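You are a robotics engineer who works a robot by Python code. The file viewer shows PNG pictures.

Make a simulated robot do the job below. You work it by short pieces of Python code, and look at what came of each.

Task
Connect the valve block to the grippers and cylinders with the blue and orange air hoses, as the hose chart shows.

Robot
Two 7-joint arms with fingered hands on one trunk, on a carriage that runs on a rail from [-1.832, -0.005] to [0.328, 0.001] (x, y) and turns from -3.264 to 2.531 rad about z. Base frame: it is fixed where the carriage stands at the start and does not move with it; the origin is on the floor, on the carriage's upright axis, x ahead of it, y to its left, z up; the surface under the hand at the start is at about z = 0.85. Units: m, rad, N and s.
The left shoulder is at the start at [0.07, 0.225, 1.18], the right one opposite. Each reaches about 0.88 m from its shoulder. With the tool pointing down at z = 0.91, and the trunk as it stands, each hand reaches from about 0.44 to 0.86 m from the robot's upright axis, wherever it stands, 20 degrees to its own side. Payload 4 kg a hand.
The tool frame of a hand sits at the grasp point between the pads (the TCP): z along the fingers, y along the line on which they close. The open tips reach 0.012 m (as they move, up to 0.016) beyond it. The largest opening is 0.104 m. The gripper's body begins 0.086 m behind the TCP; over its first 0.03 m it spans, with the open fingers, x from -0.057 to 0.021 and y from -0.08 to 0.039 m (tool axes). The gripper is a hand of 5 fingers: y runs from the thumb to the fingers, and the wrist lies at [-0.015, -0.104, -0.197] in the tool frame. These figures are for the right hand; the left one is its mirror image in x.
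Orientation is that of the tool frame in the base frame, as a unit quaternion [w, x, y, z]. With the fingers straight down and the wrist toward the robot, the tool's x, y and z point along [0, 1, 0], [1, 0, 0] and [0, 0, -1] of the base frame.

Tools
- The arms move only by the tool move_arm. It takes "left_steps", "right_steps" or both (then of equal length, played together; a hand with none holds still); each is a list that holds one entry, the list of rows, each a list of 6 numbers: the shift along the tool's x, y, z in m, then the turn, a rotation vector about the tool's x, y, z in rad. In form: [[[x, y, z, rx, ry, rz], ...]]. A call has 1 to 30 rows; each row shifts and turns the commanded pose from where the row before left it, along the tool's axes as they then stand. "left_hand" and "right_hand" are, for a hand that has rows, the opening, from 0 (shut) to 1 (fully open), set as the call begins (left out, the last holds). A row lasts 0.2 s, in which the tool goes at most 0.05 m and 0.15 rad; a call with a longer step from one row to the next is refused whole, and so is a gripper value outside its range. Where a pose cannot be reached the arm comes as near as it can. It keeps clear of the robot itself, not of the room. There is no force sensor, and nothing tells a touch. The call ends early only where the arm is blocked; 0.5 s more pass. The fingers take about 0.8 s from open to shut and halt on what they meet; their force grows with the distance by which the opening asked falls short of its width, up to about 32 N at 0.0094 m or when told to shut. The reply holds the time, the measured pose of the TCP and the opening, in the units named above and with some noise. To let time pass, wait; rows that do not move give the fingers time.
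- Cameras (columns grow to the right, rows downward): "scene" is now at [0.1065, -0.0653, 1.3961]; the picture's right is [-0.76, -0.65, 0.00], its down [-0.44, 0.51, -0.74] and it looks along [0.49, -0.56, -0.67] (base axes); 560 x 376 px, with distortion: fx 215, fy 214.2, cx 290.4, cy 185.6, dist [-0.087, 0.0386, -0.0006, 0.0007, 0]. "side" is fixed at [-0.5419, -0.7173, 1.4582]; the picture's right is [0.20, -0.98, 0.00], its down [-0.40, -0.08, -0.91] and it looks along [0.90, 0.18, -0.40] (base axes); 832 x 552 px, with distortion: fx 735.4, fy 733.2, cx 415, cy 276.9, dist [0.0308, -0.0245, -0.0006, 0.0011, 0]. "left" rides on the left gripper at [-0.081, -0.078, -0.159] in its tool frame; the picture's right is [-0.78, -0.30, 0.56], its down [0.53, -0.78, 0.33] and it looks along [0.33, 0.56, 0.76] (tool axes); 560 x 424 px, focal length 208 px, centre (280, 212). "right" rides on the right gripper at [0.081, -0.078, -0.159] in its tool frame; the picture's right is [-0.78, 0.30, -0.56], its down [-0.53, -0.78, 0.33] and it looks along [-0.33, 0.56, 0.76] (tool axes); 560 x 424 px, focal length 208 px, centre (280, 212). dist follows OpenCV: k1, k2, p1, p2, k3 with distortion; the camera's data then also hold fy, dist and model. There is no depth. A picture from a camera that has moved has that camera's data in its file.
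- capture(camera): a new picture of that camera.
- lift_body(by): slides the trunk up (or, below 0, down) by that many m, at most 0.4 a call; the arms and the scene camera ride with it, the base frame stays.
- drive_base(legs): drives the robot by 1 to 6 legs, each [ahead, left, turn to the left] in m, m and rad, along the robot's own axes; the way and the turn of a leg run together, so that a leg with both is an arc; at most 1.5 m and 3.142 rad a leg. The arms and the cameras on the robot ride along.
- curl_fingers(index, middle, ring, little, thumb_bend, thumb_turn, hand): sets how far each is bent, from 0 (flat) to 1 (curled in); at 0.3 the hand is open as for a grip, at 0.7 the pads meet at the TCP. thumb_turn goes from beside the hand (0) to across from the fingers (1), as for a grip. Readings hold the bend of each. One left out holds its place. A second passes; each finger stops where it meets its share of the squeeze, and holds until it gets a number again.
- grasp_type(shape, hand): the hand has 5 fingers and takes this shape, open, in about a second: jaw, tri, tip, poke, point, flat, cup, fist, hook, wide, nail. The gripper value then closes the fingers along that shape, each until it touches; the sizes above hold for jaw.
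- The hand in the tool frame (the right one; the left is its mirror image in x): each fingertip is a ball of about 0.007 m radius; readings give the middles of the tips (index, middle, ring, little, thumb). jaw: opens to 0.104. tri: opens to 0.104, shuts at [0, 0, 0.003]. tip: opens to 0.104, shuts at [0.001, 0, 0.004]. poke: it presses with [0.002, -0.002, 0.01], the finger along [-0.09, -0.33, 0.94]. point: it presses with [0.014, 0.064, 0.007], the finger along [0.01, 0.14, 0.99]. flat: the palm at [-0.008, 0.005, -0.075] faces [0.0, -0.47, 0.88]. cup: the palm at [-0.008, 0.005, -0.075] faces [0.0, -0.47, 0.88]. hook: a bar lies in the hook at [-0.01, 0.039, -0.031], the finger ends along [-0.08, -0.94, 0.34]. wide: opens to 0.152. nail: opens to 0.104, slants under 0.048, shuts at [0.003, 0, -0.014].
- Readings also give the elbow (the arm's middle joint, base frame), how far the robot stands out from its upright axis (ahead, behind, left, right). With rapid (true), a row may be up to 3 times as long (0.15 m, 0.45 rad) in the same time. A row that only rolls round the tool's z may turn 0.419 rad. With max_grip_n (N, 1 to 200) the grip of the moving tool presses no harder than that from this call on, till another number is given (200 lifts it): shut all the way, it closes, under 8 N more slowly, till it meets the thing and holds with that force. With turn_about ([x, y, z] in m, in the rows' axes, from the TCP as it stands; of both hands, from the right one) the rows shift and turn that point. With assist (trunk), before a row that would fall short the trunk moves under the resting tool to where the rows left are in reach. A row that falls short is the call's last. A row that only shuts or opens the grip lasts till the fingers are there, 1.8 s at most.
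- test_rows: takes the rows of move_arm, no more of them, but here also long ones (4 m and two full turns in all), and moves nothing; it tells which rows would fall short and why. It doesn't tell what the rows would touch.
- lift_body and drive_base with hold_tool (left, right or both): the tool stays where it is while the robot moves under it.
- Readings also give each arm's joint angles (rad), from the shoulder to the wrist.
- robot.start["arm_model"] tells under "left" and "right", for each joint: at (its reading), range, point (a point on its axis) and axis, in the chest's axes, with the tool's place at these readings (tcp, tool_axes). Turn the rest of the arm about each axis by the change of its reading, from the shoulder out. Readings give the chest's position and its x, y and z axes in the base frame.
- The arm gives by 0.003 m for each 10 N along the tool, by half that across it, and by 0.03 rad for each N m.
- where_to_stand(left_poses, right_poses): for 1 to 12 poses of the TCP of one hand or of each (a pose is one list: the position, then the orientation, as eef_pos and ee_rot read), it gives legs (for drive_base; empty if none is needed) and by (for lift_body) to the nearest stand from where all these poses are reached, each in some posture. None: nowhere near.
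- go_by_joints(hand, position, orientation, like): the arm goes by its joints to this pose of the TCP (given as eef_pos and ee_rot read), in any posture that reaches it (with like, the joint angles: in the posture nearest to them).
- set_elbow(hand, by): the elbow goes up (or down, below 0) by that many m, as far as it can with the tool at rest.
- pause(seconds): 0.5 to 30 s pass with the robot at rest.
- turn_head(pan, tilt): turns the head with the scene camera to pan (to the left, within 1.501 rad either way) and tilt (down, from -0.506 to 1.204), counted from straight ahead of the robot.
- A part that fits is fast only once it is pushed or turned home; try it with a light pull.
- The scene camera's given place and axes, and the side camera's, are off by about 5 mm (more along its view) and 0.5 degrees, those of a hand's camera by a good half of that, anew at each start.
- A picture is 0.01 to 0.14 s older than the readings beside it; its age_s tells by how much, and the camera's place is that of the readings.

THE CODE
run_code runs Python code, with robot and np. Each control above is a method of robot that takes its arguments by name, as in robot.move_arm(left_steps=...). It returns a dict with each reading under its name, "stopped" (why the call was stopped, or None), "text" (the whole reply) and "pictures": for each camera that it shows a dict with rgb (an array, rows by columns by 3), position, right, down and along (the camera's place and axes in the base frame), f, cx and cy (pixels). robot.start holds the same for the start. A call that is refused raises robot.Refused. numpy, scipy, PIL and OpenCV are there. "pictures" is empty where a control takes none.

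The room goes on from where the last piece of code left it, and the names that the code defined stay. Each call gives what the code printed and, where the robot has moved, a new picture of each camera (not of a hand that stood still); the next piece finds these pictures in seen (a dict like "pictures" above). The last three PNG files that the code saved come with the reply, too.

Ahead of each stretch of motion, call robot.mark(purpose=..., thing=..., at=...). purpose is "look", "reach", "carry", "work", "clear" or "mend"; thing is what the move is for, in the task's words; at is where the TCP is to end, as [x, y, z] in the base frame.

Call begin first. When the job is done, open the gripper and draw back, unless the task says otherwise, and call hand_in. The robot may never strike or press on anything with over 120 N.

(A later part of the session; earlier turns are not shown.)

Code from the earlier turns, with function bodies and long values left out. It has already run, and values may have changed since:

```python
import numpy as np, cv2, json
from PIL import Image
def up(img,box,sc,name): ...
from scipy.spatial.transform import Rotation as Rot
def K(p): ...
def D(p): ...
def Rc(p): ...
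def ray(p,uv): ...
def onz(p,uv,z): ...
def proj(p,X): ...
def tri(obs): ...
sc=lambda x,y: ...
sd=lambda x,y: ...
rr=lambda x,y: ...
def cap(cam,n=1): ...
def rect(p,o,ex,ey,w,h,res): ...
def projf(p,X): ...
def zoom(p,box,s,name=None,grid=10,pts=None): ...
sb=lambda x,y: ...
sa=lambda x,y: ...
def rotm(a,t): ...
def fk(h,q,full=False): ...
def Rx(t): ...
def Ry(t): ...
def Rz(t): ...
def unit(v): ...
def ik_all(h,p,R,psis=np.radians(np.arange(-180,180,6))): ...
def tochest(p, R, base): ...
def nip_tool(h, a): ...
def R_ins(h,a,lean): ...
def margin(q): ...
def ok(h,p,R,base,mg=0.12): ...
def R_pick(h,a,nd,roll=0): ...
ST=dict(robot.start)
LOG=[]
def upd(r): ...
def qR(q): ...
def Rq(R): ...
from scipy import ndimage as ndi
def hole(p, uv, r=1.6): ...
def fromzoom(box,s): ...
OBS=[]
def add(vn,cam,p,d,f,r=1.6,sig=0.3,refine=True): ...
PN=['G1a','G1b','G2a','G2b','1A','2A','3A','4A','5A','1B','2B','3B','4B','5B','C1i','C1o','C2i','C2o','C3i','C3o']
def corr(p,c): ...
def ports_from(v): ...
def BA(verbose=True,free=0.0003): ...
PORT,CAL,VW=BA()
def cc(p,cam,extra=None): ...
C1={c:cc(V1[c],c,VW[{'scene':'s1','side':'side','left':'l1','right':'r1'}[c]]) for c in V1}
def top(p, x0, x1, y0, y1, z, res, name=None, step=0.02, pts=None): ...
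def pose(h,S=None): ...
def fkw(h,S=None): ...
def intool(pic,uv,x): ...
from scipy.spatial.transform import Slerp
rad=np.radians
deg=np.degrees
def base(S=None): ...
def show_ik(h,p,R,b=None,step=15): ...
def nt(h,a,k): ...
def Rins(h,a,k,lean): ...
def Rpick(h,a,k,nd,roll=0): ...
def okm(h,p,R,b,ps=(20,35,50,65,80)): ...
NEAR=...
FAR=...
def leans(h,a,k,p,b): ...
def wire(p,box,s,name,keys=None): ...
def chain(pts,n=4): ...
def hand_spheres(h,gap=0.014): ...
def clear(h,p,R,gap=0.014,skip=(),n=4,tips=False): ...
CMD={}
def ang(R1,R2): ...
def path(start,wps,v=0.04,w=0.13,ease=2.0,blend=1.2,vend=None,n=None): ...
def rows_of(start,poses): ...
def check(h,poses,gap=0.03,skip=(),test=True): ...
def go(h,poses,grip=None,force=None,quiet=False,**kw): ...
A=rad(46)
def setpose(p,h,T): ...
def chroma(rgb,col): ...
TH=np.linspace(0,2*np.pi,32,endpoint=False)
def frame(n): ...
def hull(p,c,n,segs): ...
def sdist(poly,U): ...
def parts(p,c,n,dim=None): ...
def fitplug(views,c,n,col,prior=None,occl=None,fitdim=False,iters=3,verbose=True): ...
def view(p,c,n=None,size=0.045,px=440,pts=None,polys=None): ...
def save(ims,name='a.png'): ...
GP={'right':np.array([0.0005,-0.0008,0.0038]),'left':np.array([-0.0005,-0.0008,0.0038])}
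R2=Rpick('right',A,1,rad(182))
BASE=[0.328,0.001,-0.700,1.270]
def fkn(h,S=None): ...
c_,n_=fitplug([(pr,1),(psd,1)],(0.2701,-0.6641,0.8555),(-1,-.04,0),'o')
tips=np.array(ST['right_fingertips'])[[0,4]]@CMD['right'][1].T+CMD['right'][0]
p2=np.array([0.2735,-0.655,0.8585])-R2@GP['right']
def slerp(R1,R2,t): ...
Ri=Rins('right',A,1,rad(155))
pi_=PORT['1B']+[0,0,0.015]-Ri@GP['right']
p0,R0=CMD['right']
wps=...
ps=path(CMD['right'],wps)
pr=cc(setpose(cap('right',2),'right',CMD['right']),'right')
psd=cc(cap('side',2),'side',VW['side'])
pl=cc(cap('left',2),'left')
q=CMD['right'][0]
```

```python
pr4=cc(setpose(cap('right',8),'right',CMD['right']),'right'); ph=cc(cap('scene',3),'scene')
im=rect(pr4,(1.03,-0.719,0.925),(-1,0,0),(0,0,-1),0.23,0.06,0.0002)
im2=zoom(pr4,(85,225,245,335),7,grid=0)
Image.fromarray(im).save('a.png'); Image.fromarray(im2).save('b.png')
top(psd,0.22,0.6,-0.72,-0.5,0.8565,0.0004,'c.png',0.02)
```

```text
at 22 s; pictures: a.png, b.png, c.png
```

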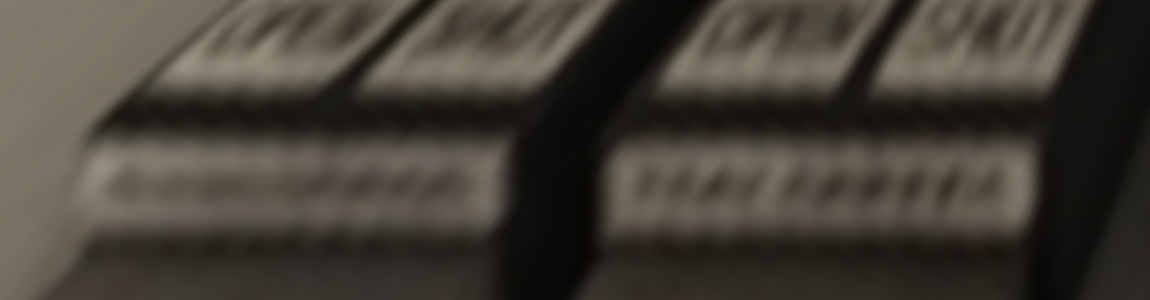

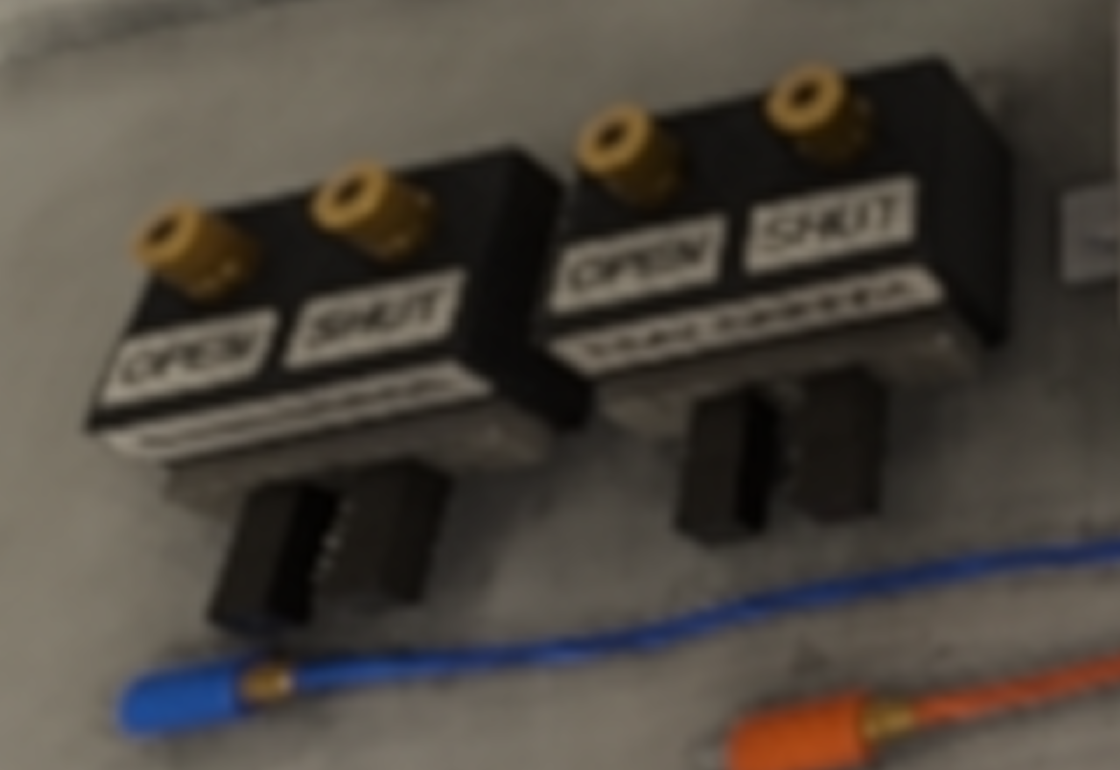

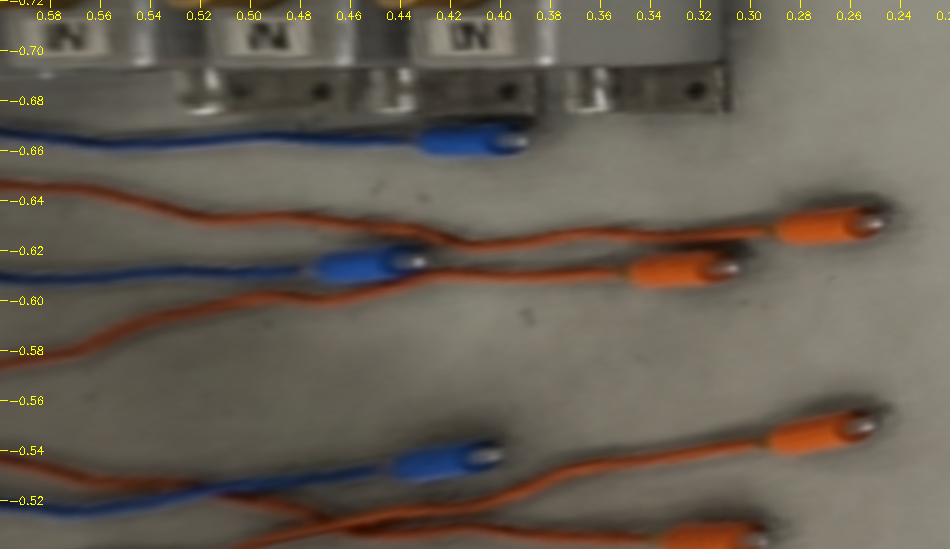

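```python
psd0=psd
cf,nf=fitplug([(pr4,1),(psd,1),(C1['left'],.7)],(0.866,-0.641,0.8565),(1,0,0),'o')
save([view(p,cf,nf,0.03,400) for p in(pr4,psd,C1['left'])])
A2=rad(56)
for nd in(0,-6):
    R=Rpick('right',A2,-1,rad(nd)); p=cf+[-0.002,0,0.002]-R@GP['right']; print(nd,clear('right',p,R,0.026))
for th,z in[(-0.7,1.27),(-0.7,1.18),(-0.4,1.27),(-0.4,1.2),(-0.2,1.27),(0,1.27),(0.2,1.27),(0.2,1.2)]:
    b=(0.328,0,th,z); print('R rev',th,z,[okm('right',(*p,0.861),Rpick('right',A2,-1,0),b) for p in FAR.values()],{k:leans('right',A2,-1,PORT[k],b) for k in('G1a','G2b','1B','2B','5B')})
    print('     pen',[okm('right',(*p,0.861),Rpick('right',rad(48),1,np.pi),b) for p in NEAR.values()],{k:leans('right',rad(48),1,PORT[k],b) for k in('1B','3B','C1o','C3o')})
```

```text
plug [ 0.859  -0.6407  0.8564] [ 0.9986  0.0119 -0.0523] az 0.7 sd mm [0.44 0.18 0.68] deg [1. 3.] rms 0.12 
0 [(0.0014, 'G2jaw', 'index'), (0.0162, 'table', 'thumb'), (0.0222, 'V', 'ring'), (0.0299, 'Vb', 'ring')]
-6 [(0.0027, 'G2jaw', 'index'), (0.0162, 'table', 'thumb'), (0.0285, 'V', 'ring'), (0.0325, 'Vb', 'ring')]
R rev -0.7 1.27 [0, 5, 0, 5, 0, 5, 5, 0, 5, 0] {'G1a': '-', 'G2b': '100..110', '1B': '60..140', '2B': '50..140', '5B': '20..160'}
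     pen [3, 5, 1, 1, 0, 0, 1, 0, 0, 0] {'1B': '130..200', '3B': '110..220', 'C1o': '90..230', 'C3o': '90..230'}
R rev -0.7 1.18 [0, 5, 0, 5, 0, 5, 5, 0, 5, 0] {'G1a': '-', 'G2b': '80..130', '1B': '60..140', '2B': '40..150', '5B': '10..170'}
     pen [0, 1, 0, 0, 0, 0, 0, 0, 0, 0] {'1B': '120..210', '3B': '100..220', 'C1o': '110..230', 'C3o': '100..230'}
R rev -0.4 1.27 [0, 5, 0, 5, 0, 5, 5, 5, 5, 5] {'G1a': '-', 'G2b': '60..140', '1B': '40..150', '2B': '30..160', '5B': '0..160'}
     pen [2, 5, 1, 2, 0, 1, 3, 0, 0, 0] {'1B': '110..220', '3B': '90..230', 'C1o': '100..230', 'C3o': '90..230'}
R rev -0.4 1.2 [0, 5, 0, 5, 5, 5, 5, 5, 5, 5] {'G1a': '-', 'G2b': '60..150', '1B': '40..160', '2B': '20..160', '5B': '-10..170'}
     pen [1, 5, 0, 1, 0, 0, 1, 0, 0, 0] {'1B': '100..230', '3B': '110..230', 'C1o': '110..240', 'C3o': '100..240'}
R rev -0.2 1.27 [0, 5, 0, 5, 5, 5, 5, 5, 5, 5] {'G1a': '-', 'G2b': '50..150', '1B': '30..160', '2B': '20..160', '5B': '-10..160'}
     pen [5, 5, 1, 5, 0, 2, 5, 0, 0, 0] {'1B': '100..230', '3B': '100..230', 'C1o': '90..230', 'C3o': '80..220'}
R rev 0 1.27 [5, 5, 5, 5, 5, 5, 5, 5, 5, 5] {'G1a': '90..120', 'G2b': '40..150', '1B': '20..160', '2B': '10..160', '5B': '-20..160'}
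     pen [5, 5, 2, 5, 1, 3, 3, 0, 0, 0] {'1B': '90..230', '3B': '100..230', 'C1o': '90..230', 'C3o': '70..210'}
R rev 0.2 1.27 [5, 5, 5, 5, 5, 5, 5, 5, 5, 5] {'G1a': '70..130', 'G2b': '30..150', '1B': '10..160', '2B': '0..160', '5B': '-20..150'}
     pen [5, 4, 5, 4, 3, 1, 1, 1, 0, 0] {'1B': '90..220', '3B': '90..230', 'C1o': '80..220', 'C3o': '70..200'}
R rev 0.2 1.2 [5, 5, 5, 5, 5, 5, 5, 5, 5, 5] {'G1a': '70..140', 'G2b': '30..160', '1B': '10..160', '2B': '0..160', '5B': '0..160'}
     pen [4, 4, 1, 4, 1, 0, 4, 0, 0, 0] {'1B': '100..230', '3B': '100..230', 'C1o': '90..230', 'C3o': '80..210'}
at 22 s; pictures: a.png
```

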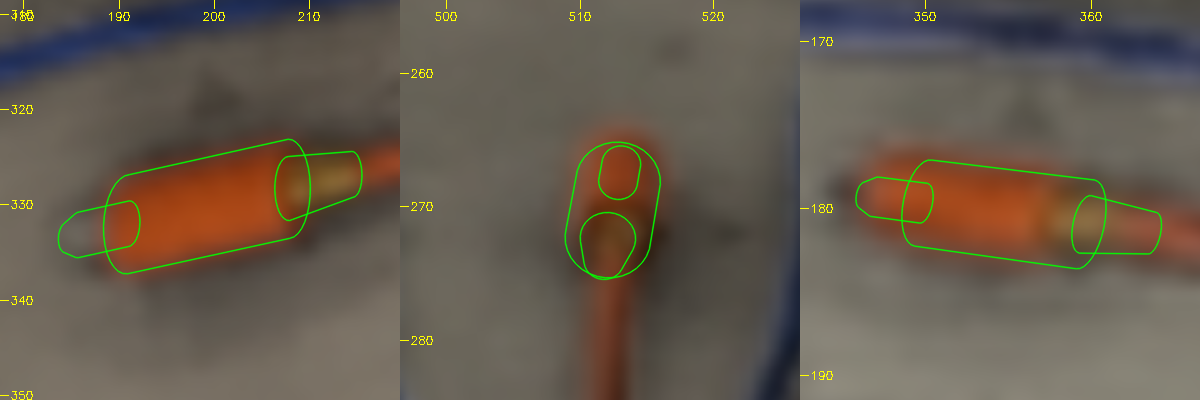

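```python
def turn(dth,hold=None):
    kw={'hold_tool':hold} if hold else {}
    r=upd(robot.drive_base(legs=[[0,0,dth]],**kw))
    b=base(); th=np.mean([b[2],ST['robot x, y, heading'][2]]); d=th-BASE[2]; print('base',ST['robot x, y, heading'],np.round(b,4))
    for h in CMD:
        if hold not in(h,'both'):
            c=np.array([BASE[0],BASE[1],0]); CMD[h]=(Rz(d)@(CMD[h][0]-c)+c,Rz(d)@CMD[h][1])
    BASE[2]=th
    for h in CMD:
        p,R=pose(h); print(h,'meas-cmd',((p-CMD[h][0])*1e3).round(1),deg(Rot.from_matrix(R@CMD[h][1].T).as_rotvec()).round(2),'fk-cmd',((fkn(h)[0]-CMD[h][0])*1e3).round(1))
Rg=Rpick('right',A2,-1,rad(-3)); pg=np.array([0.857,-0.640,0.8585])-Rg@GP['right']
robot.mark(purpose='mend',thing='orange air hose, far plug',at=[float(x) for x in pg])
turn(0.5,'right')
r=upd(robot.turn_head(pan=-0.85,tilt=0.72))
ps=path(CMD['right'],[(pg+[-0.01,0.006,0.075],Rg),(pg+[0,0.003,0.035],Rg,0.025)])
check('right',ps,0.028,test=False)
r=go('right',ps,grip=0.26)
print(ST['right_fingertips'],ST['right_bend'])
def snap(h,n=2,others=()):
    o={h:cc(setpose(cap(h,n),h,CMD[h]),h),'side':cc(cap('side',n+1),'side',VW['side'])}
    for c in others: o[c]=cc(cap(c,n),c) if c=='scene' else cc(setpose(cap(c,n),c,CMD[c]),c)
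    return o
S=snap('right')
cf,nf=fitplug([(S['right'],1),(S['side'],1)],cf,(1,0,0),'o',prior=lambda c,n:[(c[2]-0.8565)/0.001,n[2]/0.02])
save([view(S['right'],cf,nf,0.05,560),view(S['side'],cf,nf,0.05,560)])
```

```text
base [0.3257, -0.0002, -0.198] [ 0.3279  0.     -0.1985  1.2708]
left meas-cmd [-0.6 -0.5 -0.3] [0.02 0.17 0.07] fk-cmd [ 0.1  0.  -0.3]
right meas-cmd [ 2.  -0.5  0. ] [-0.24 -0.14  0.06] fk-cmd [ 1.5 -0.4 -0.7]
8 rows; clearance [((0.0185, 'G2jaw', 'index'), 7), ((0.0216, 'G2jaw', 'index'), 6), ((0.0319, 'G2jaw', 'index'), 5)]
t=30.5 right at [ 0.8567 -0.6385  0.8957] meas-cmd [ 2.2778 -0.834  -0.6707] [0.04 0.03 0.13] fk-cmd [ 2.3 -1.4 -0.5] gap 0.0293 q [0.365, 0.592, -0.08, 1.386, -0.014, -1.122, 1.681] elbow [0.4348, -0.4401, 1.0124] chest z 1.2711
[[-0.0002, 0.0196, 0.004], [-0.0091, -0.0045, -0.047], [-0.0255, -0.0072, -0.0546], [-0.0359, -0.0085, -0.062], [-0.0007, -0.0221, 0.0035]] [0.59, 0.93, 0.95, 0.96, 0.59, 1.0]
plug [ 0.8563 -0.6419  0.8567] [1.     0.0051 0.0057] az 0.3 sd mm [0.19 0.17 0.42] deg [0.8 1. ] rms 0.23
at 31 s; pictures: scene, right, left, side, a.png
```

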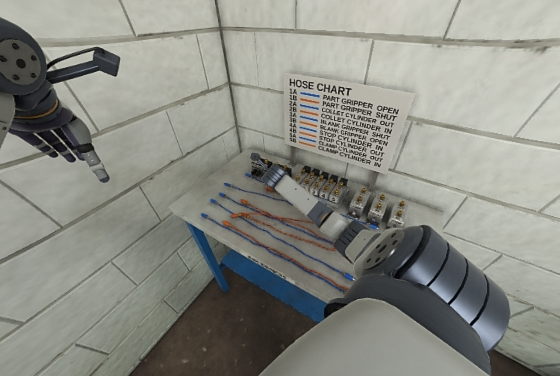

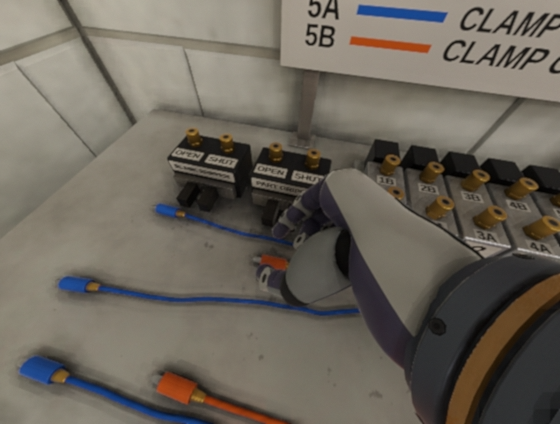

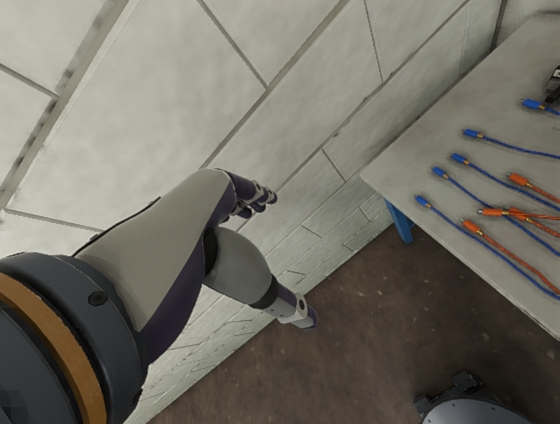

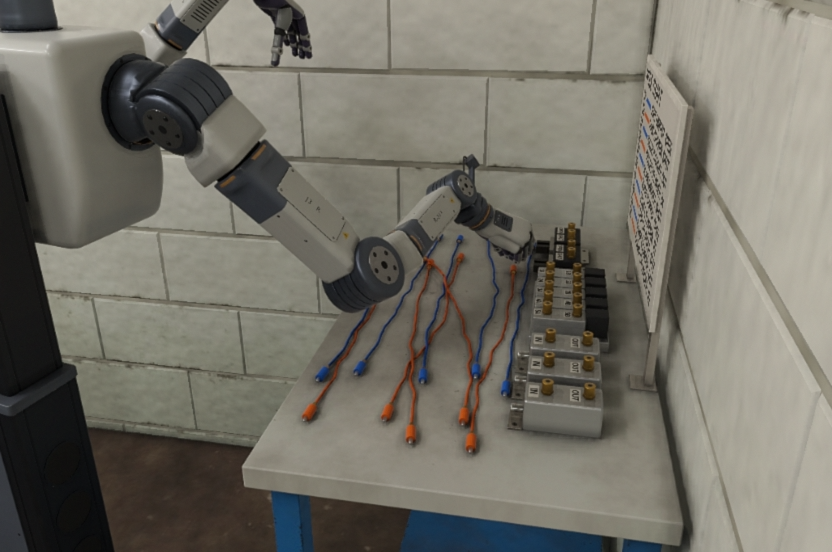

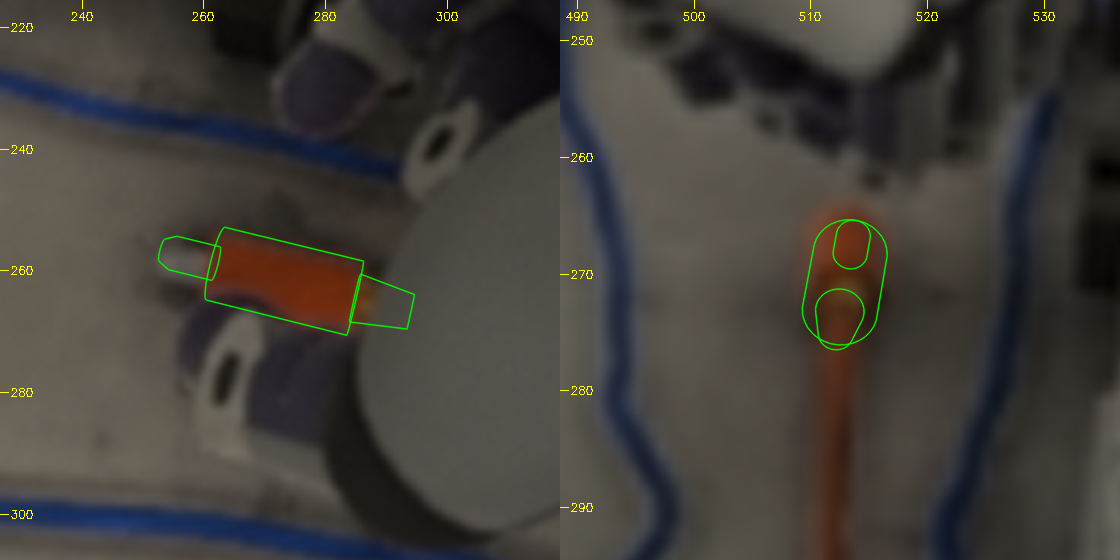

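```python
CMD['right']=(CMD['right'][0]+[0.002,-0.0007,-0.0005],CMD['right'][1])
def hole2(p,X,search=2.5):
    """dark hole centre near the projection of X, by template of the ring on its plane"""
    g=p['rgb'].astype(float); I=g[...,0]+0.5*g[...,1]-0.7*g[...,2]
    def ring(r): return projf(p,X+np.stack([np.cos(TH)*r,np.sin(TH)*r,0*TH],1))
    inn=np.vstack([ring(r) for r in(0.0005,0.0013,0.002)]); out=np.vstack([ring(r) for r in(0.0042,0.005,0.0058)])
    best=None; c=np.zeros(2)
    for st,rg in((0.25,search),(0.05,0.3)):
        ds=np.array([(a,b) for a in np.arange(-rg,rg+1e-6,st) for b in np.arange(-rg,rg+1e-6,st)])+c
        f=lambda Q:ndi.map_coordinates(I,[(Q[None,:,1]+ds[:,1:2]),(Q[None,:,0]+ds[:,0:1])],order=1)
        o=f(out); sc_=o.mean(1)-f(inn).mean(1)-0.5*o.std(1); i=sc_.argmax(); c=ds[i]
    return projf(p,X)[0]+c,c,sc_[i]/o[i].mean()
def addview(vn,cam,raw,keys,sig=0.2):
    q=cc(raw,cam); out=[]
    for k in keys:
        uv,d,s_=hole2(q,PORT[k]); out.append((k,d.round(1).tolist(),round(float(s_),2)))
        if s_>0.12: OBS.append((vn,cam,raw,k,tuple(uv),sig))
    print(vn,out)
raw5=setpose(S['right'],'right',CMD['right']); raw4=setpose(pr4,'right',pr4['T'])
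addview('r5','right',raw5,['G1a','G1b','G2a','G2b','1B','2B','3B','4B','2A','3A','4A'],0.25)
addview('r4','right',raw4,['G1a','G1b','G2a','G2b','1B','2B','1A','C1i','C1o','C2i','C2o','C3o'],0.2)
PORT,CAL,VW=BA()
for k in PN: print(k,PORT[k])
pr=cc(raw5,'right'); psd=cc(cap('side',3),'side',VW['side'])
def world_spheres(h,gap=None):
    Sp,_=hand_spheres(h,gap if gap is not None else ST[h+'_finger_gap']); return np.c_[Sp[:,:3]@CMD[h][1].T+CMD[h][0],Sp[:,3]]
cf,nf=fitplug([(pr,1),(psd,1)],cf,(1,0,0),'o',prior=lambda c,n:[(c[2]-0.8565)/0.001,n[2]/0.02],occl=world_spheres('right'))
tips=np.array(ST['right_fingertips'])[[0,4]]@CMD['right'][1].T+CMD['right'][0]
save([view(pr,cf,nf,0.05,560,tips),view(psd,cf,nf,0.05,560)])
zoom(pr,(160,120,340,220),6,'b.png',grid=0,pts=projf(pr,[PORT[k] for k in PN]))
```

```text
r5 [('G1a', [1.4, 0.8], 0.41), ('G1b', [0.8, 0.7], 0.45), ('G2a', [1.2, 1.1], 0.49), ('G2b', [0.8, 1.0], 0.5), ('1B', [1.3, 1.0], 0.54), ('2B', [1.7, 1.3], 0.52), ('3B', [2.3, 1.4], 0.48), ('4B', [2.8, 1.6], 0.45), ('2A', [1.8, 1.5], 0.65), ('3A', [2.5, 2.0], 0.61), ('4A', [1.6, 1.4], 0.44)]
r4 [('G1a', [1.3, 0.2], 0.33), ('G1b', [1.0, 0.4], 0.35), ('G2a', [1.3, 0.6], 0.39), ('G2b', [0.9, 0.7], 0.4), ('1B', [1.0, 0.8], 0.4), ('2B', [1.0, 0.9], 0.42), ('1A', [1.1, 0.8], 0.53), ('C1i', [2.0, 1.3], 0.48), ('C1o', [1.5, 0.8], 0.37), ('C2i', [2.4, 1.4], 0.46), ('C2o', [1.8, 0.9], 0.37), ('C3o', [2.2, 1.0], 0.34)]
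[ 0.7573 -0.7148  0.0439  0.0488  0.0026  0.9217  0.9912 -0.7533  0.1047  0.0439  0.9195  0.4896 -0.7226  0.075   0.0557  0.9198]
scene [-0.0005 -0.0004 -0.0019  0.0076 -0.0075 -0.0025]
side [-0.0018 -0.0038  0.0022 -0.005   0.0055  0.0048]
left [-0.      0.0016  0.0029 -0.0041  0.0062  0.0002]
right [ 0.0018  0.0017  0.0034  0.0024  0.0007 -0.0004]
l1 rms 0.1 max 0.27 [-0.      0.0002  0.0001 -0.0006  0.0008  0.    ]
r0 rms 0.26 max 0.72 [ 0.0004 -0.0002  0.0001  0.0006  0.0008 -0.0003]
r1 rms 0.38 max 1.2 [-0.0001  0.0005 -0.      0.     -0.0001  0.0014]
r4 rms 0.05 max 0.11 [-0.0001 -0.0001  0.0001 -0.     -0.0002 -0.0008]
r5 rms 0.11 max 0.24 [ 0.      0.      0.     -0.0002 -0.0003 -0.0003]
s0 rms 0.46 max 0.89 [-0.0001  0.0003 -0.0002  0.0002 -0.0009  0.0011]
s1 rms 0.45 max 1.2 [ 0.0001 -0.0003  0.0002  0.0002  0.0005 -0.0013]
side rms 0.1 max 0.31 [-0.0001 -0.0001  0.     -0.0003  0.0003  0.0003]
sd [0.0011 0.0012 0.0002 0.0003 0.0024 0.0022 0.0019 0.0014 0.0006 0.0004 0.0023 0.0009 0.0013 0.0003 0.0004 0.0022]
G1a [ 0.9912 -0.7525  0.9196]
G1b [ 0.9473 -0.7525  0.9195]
G2a [ 0.8865 -0.7526  0.9197]
G2b [ 0.8426 -0.7527  0.9194]
1A [ 0.7574 -0.7145  0.9219]
2A [ 0.7134 -0.7146  0.9217]
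3A [ 0.6693 -0.7146  0.9218]
4A [ 0.6257 -0.7152  0.9215]
5A [ 0.5816 -0.715   0.9217]
1B [ 0.7575 -0.7635  0.9216]
2B [ 0.7135 -0.7635  0.9217]
3B [ 0.6695 -0.7635  0.9219]
4B [ 0.6254 -0.7636  0.9219]
5B [ 0.5823 -0.7639  0.9216]
C1i [ 0.4895 -0.7229  0.9197]
C1o [ 0.4897 -0.7788  0.9198]
C2i [ 0.4146 -0.723   0.9198]
C2o [ 0.4147 -0.7789  0.9199]
C3i [ 0.3396 -0.7236  0.9198]
C3o [ 0.3397 -0.779   0.9198]
plug [ 0.8592 -0.6415  0.8568] [ 0.9989  0.0417 -0.0236] az 2.4 sd mm [0.4  0.22 0.47] deg [1.4 1.4] rms 0.1
at 31 s; pictures: a.png, b.png
```

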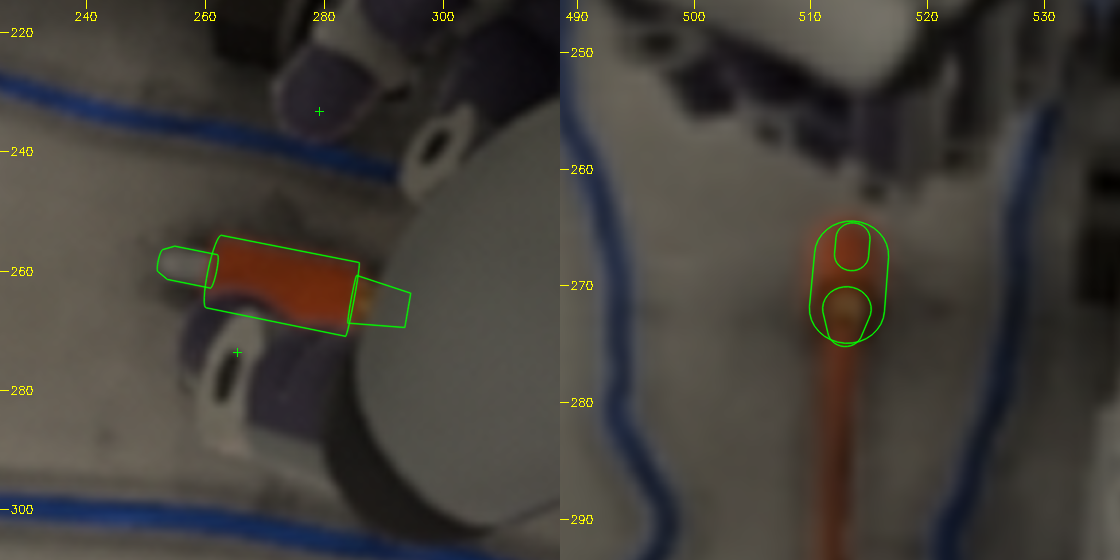

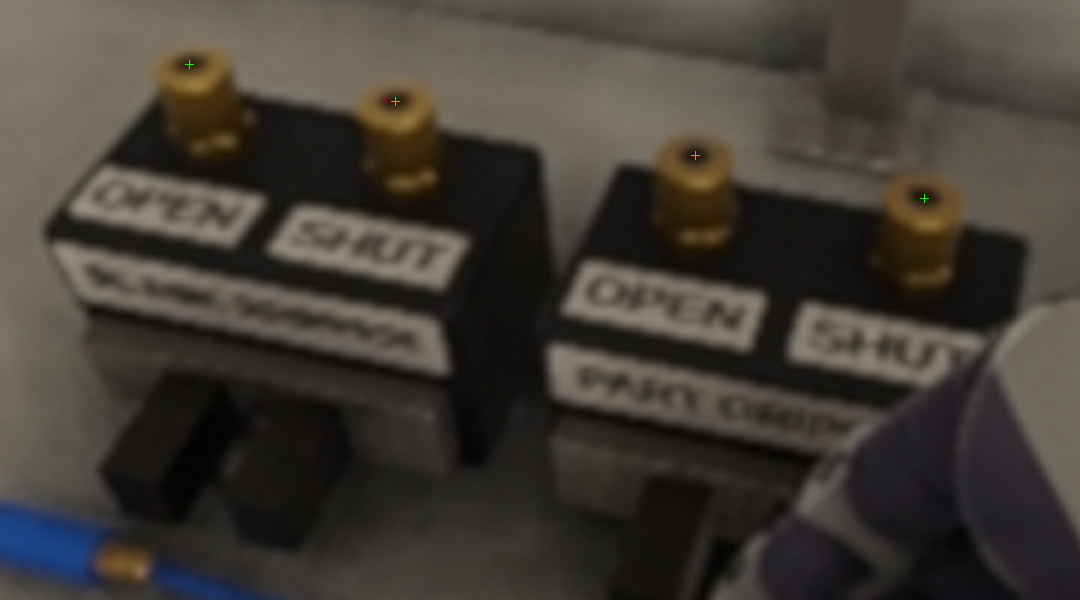

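```python
Rg=Rpick('right',A2,-1,rad(0)); pg=np.array([0.8580,-0.6395,0.8586])-Rg@GP['right']
print(clear('right',pg,Rg,0.029))
r=go('right',path(CMD['right'],[(pg+[0,0,0.012],Rg,0.015),(pg,Rg,0.008)]))
print(ST['right_fingertips'],ST['right_bend'])
r=go('right',[CMD['right']],grip=0.0,force=6)
print(ST['right_fingertips'],ST['right_bend'])
S1=snap('right')
Ri=Rins('right',A2,-1,rad(100)); pi_=PORT['G2b']+[0,0,0.014]-Ri@GP['right']
robot.mark(purpose='carry',thing='orange air hose to PART GRIPPER SHUT',at=[float(x) for x in pi_])
r=go('right',path(CMD['right'],[(pg+[0,0.004,0.035],Rg,0.010)]))
print(ST['right_fingertips'],ST['right_bend'])
S=snap('right')
q=CMD['right'][0]
save([view(S1['right'],pg,None,0.04,500),view(S['right'],q,None,0.04,500),view(S['side'],q,None,0.08,500)])
```

```text
[(0.0017, 'G2jaw', 'index'), (0.0164, 'table', 'thumb'), (0.0237, 'V', 'ring'), (0.0314, 'Vb', 'ring')]
t=32.0 right at [ 0.8546 -0.6402  0.8621] meas-cmd [-0.8605  0.1     0.6293] [-0.32 -0.19  0.26] fk-cmd [-0.3 -0.2  1.6] gap 0.0298 q [0.337, 0.586, -0.084, 1.314, 0.002, -0.995, 1.653] elbow [0.4275, -0.4403, 1.0073] chest z 1.2711
[[-0.0002, 0.0196, 0.004], [-0.0091, -0.0045, -0.047], [-0.0255, -0.0072, -0.0546], [-0.0359, -0.0085, -0.062], [-0.0007, -0.0221, 0.0035]] [0.59, 0.93, 0.95, 0.96, 0.59, 1.0]
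t=33.7 right at [ 0.8546 -0.6402  0.8618] meas-cmd [-0.8605  0.1     0.3293] [-0.18 -0.19  0.19] fk-cmd [-0.7 -0.7  0.9] gap 0.0099 q [0.337, 0.586, -0.084, 1.312, 0.002, -0.995, 1.653] elbow [0.4275, -0.4403, 1.0073] chest z 1.2711
[[0.0007, 0.0093, 0.005], [-0.0094, -0.0036, -0.0521], [-0.0251, -0.0068, -0.0595], [-0.036, -0.0071, -0.0654], [0.0008, -0.0128, 0.003]] [0.67, 0.96, 0.98, 0.99, 0.65, 1.0]
t=35.2 right at [ 0.8546 -0.6365  0.8967] meas-cmd [-0.8605 -0.2     0.2293] [-0.32 -0.19  0.26] fk-cmd [ 0.1 -1.1  1.6] gap 0.0099 q [0.346, 0.606, -0.065, 1.403, 0.031, -1.091, 1.623] elbow [0.4252, -0.4432, 1.0136] chest z 1.2711
[[0.0007, 0.0093, 0.005], [-0.009, -0.0033, -0.0529], [-0.0252, -0.0063, -0.061], [-0.0376, -0.0073, -0.0676], [0.0002, -0.0131, 0.0024]] [0.67, 0.97, 0.98, 1.0, 0.65, 1.0]
at 35 s; pictures: scene, right, side, a.png
```

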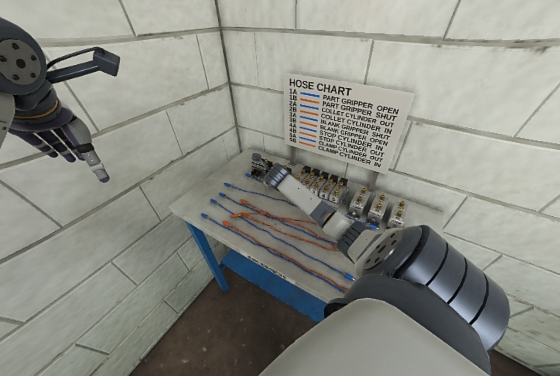

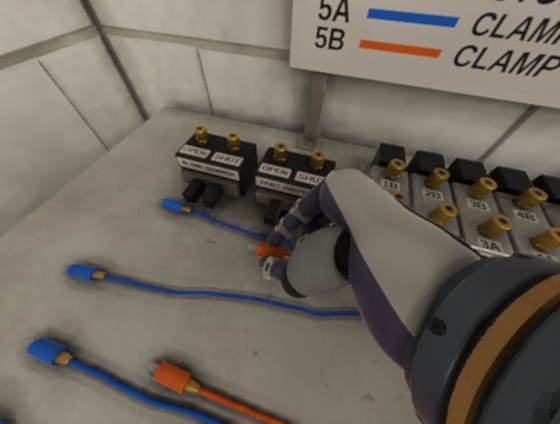

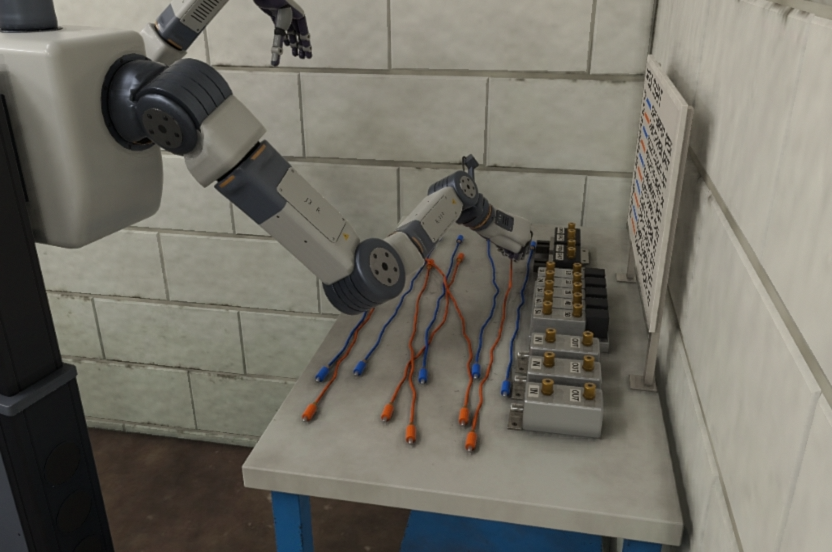

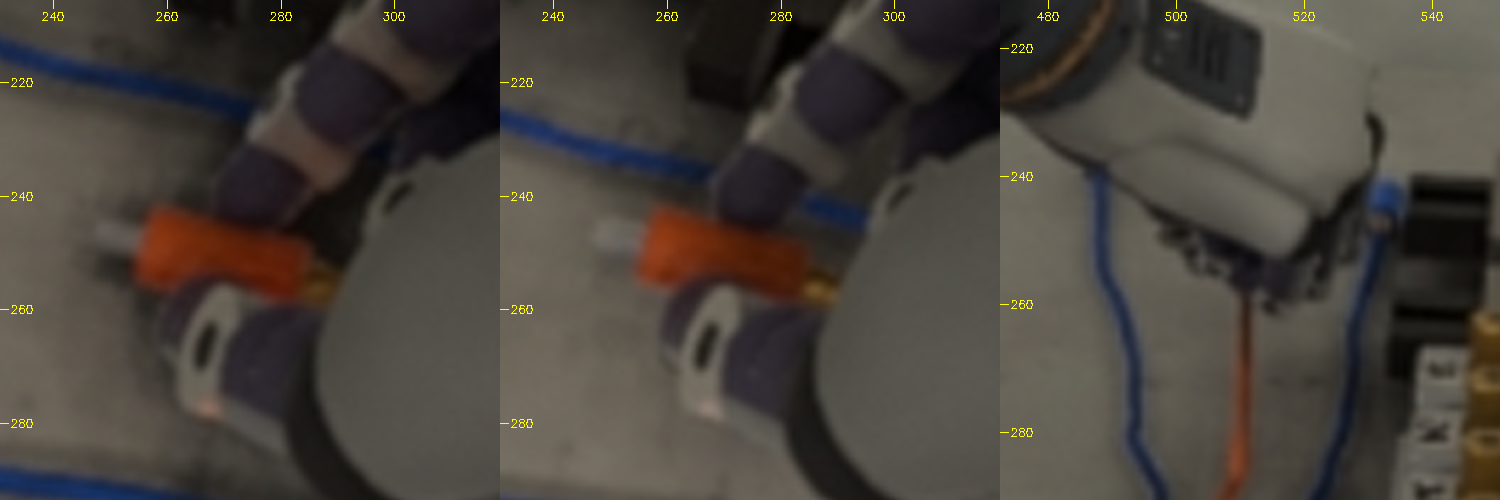

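```python
occ=world_spheres('right',0.011)
cw=CMD['right'][0]+CMD['right'][1]@np.array([0.001,-0.002,0.005])
def pinch_prior(h,n0,sn=0.06):
    p,R=CMD[h]; ft=np.array(ST[h+'_fingertips']); m=p+R@((ft[0]+ft[4])/2)
    def f(c,n):
        d=m-c; d=d-n*(d@n); return np.r_[d/0.0012,(n-n0)/sn]
    return f
c_,n_=fitplug([(S['right'],1)],cw,(1,0,0),'o',prior=pinch_prior('right',np.array([1.,0,0])),occl=occ)
HC=CMD['right'][1].T@(c_-CMD['right'][0]); HN=CMD['right'][1].T@n_; print(HC,HN,nt('right',A2,-1))
hov=pi_+[0,0,0.032]
p0,R0=CMD['right']
ps=path(CMD['right'],[(np.array([0.85,-0.655,0.955]),slerp(R0,Ri,0.3)),(np.array([0.845,-0.72,0.985]),slerp(R0,Ri,0.8)),(hov,Ri,0.02)])
check('right',ps,0.01)
r=go('right',ps)
print(ST['right_fingertips'],ST['right_bend'])
S=snap('right')
q=CMD['right'][0]+CMD['right'][1]@HC
save([view(S['right'],q,CMD['right'][1]@HN,0.05,600),view(S['side'],q,CMD['right'][1]@HN,0.06,600)])
```

```text
plug [ 0.8597 -0.6349  0.8941] [ 0.9984  0.0537 -0.0193] az 3.1 sd mm [0.98 0.53 1.12] deg [2.2 3.4] rms 0.03 
[ 0.0021 -0.0014  0.0043] [ 0.8169 -0.0537  0.5743] [0.829  0.     0.5592]
19 rows; clearance [((0.0275, 'G2jaw', 'index'), 0), ((0.0311, 'G2jaw', 'index'), 1), ((0.0368, 'G2jaw', 'index'), 2)]
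every row is in reach
right fingertips at the last pose, as now bent (base frame): [[0.852, -0.75, 0.966], [0.831, -0.712, 1.006], [0.83, -0.714, 1.024], [0.829, -0.716, 1.037], [0.83, -0.754, 0.967]]
t=39.5 right at [ 0.8434 -0.75    0.969 ] meas-cmd [ 0.5198 -0.2912  1.0137] [-0.07 -0.08  0.24] fk-cmd [-0.5 -0.7  2.1] gap 0.0 q [0.66, 1.107, -0.78, 1.278, 0.293, -0.559, -0.082] elbow [0.4004, -0.5469, 1.1475] chest z 1.2709
[[0.0021, 0.0019, 0.0037], [-0.0091, -0.0025, -0.0566], [-0.0254, -0.0062, -0.0639], [-0.0359, -0.0064, -0.0684], [-0.0012, -0.0073, 0.0025]] [0.7, 0.99, 1.0, 1.0, 0.7, 1.0]
at 40 s; pictures: scene, right, side, a.png
```

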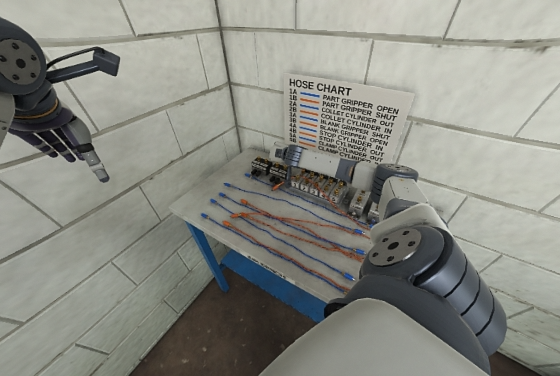

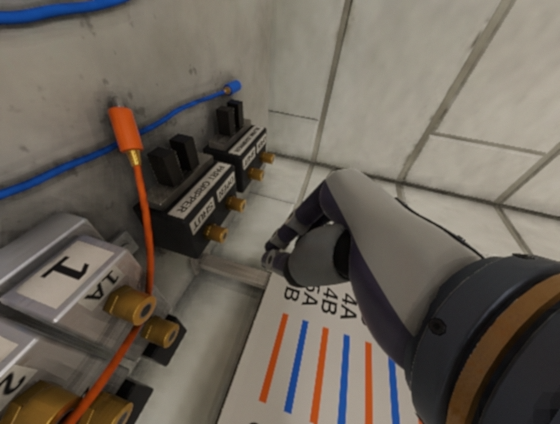

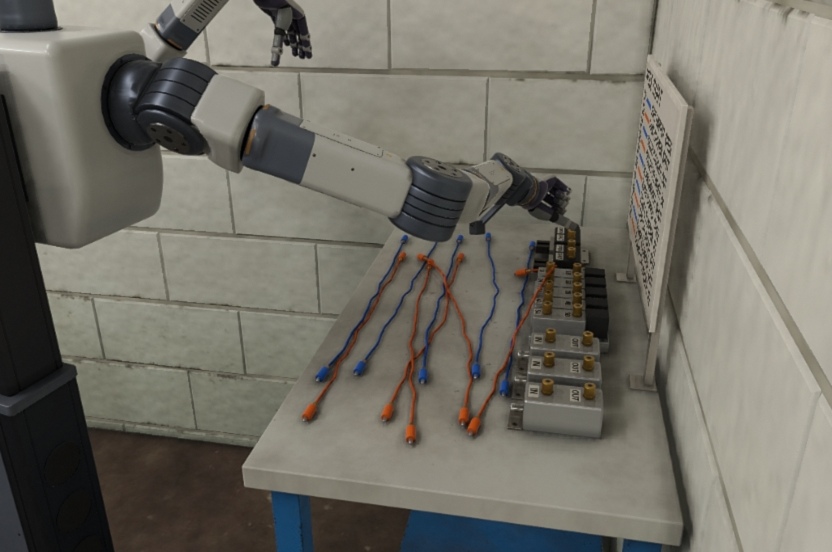

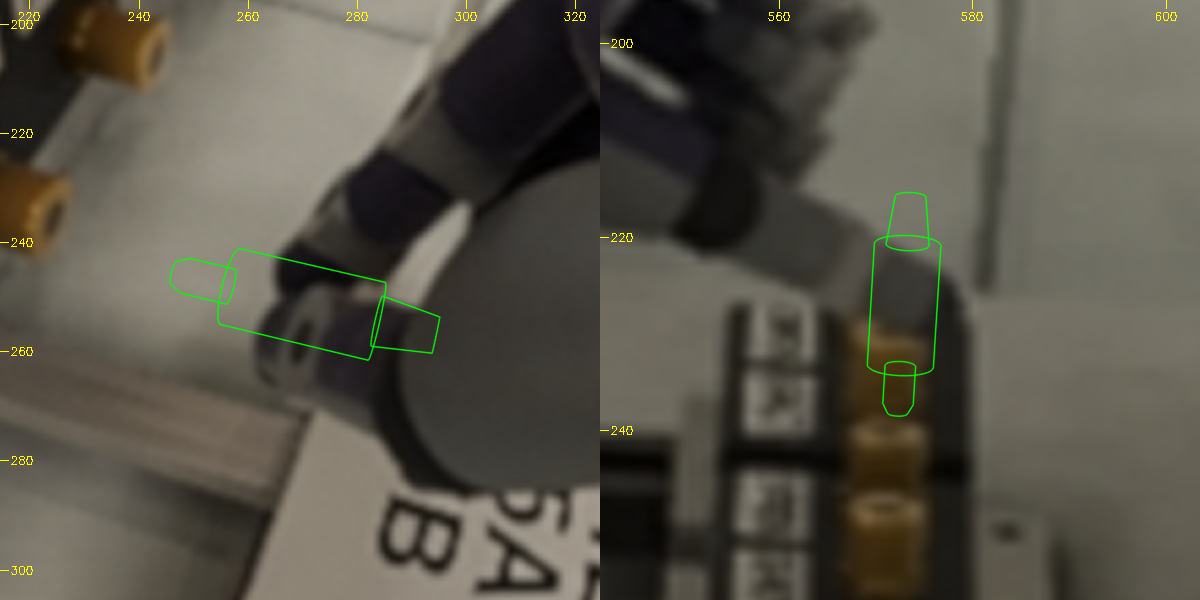

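```python
S=snap('right',4,('scene',))
zoom(S['side'],(450,240,610,450),5,'a.png',grid=20)
zoom(S['right'],(0,70,230,424),3.2,'b.png',grid=20)
zoom(S['scene'],(250,150,400,240),8,'c.png',grid=20)
c_,n_=fitplug([(S['right'],1),(S['side'],1)],tri([(S['right'],(125,129)),(S['side'],(521,272))])[0],(0.3,0.8,-0.4),'o',iters=4)
```

```text
plug [ 0.8371 -0.6584  0.8618] [ 0.5453  0.665  -0.5103] az 50.7 sd mm [0.22 0.14 0.28] deg [1.3 1.1] rms 0.12
at 44 s; pictures: a.png, b.png, c.png
```

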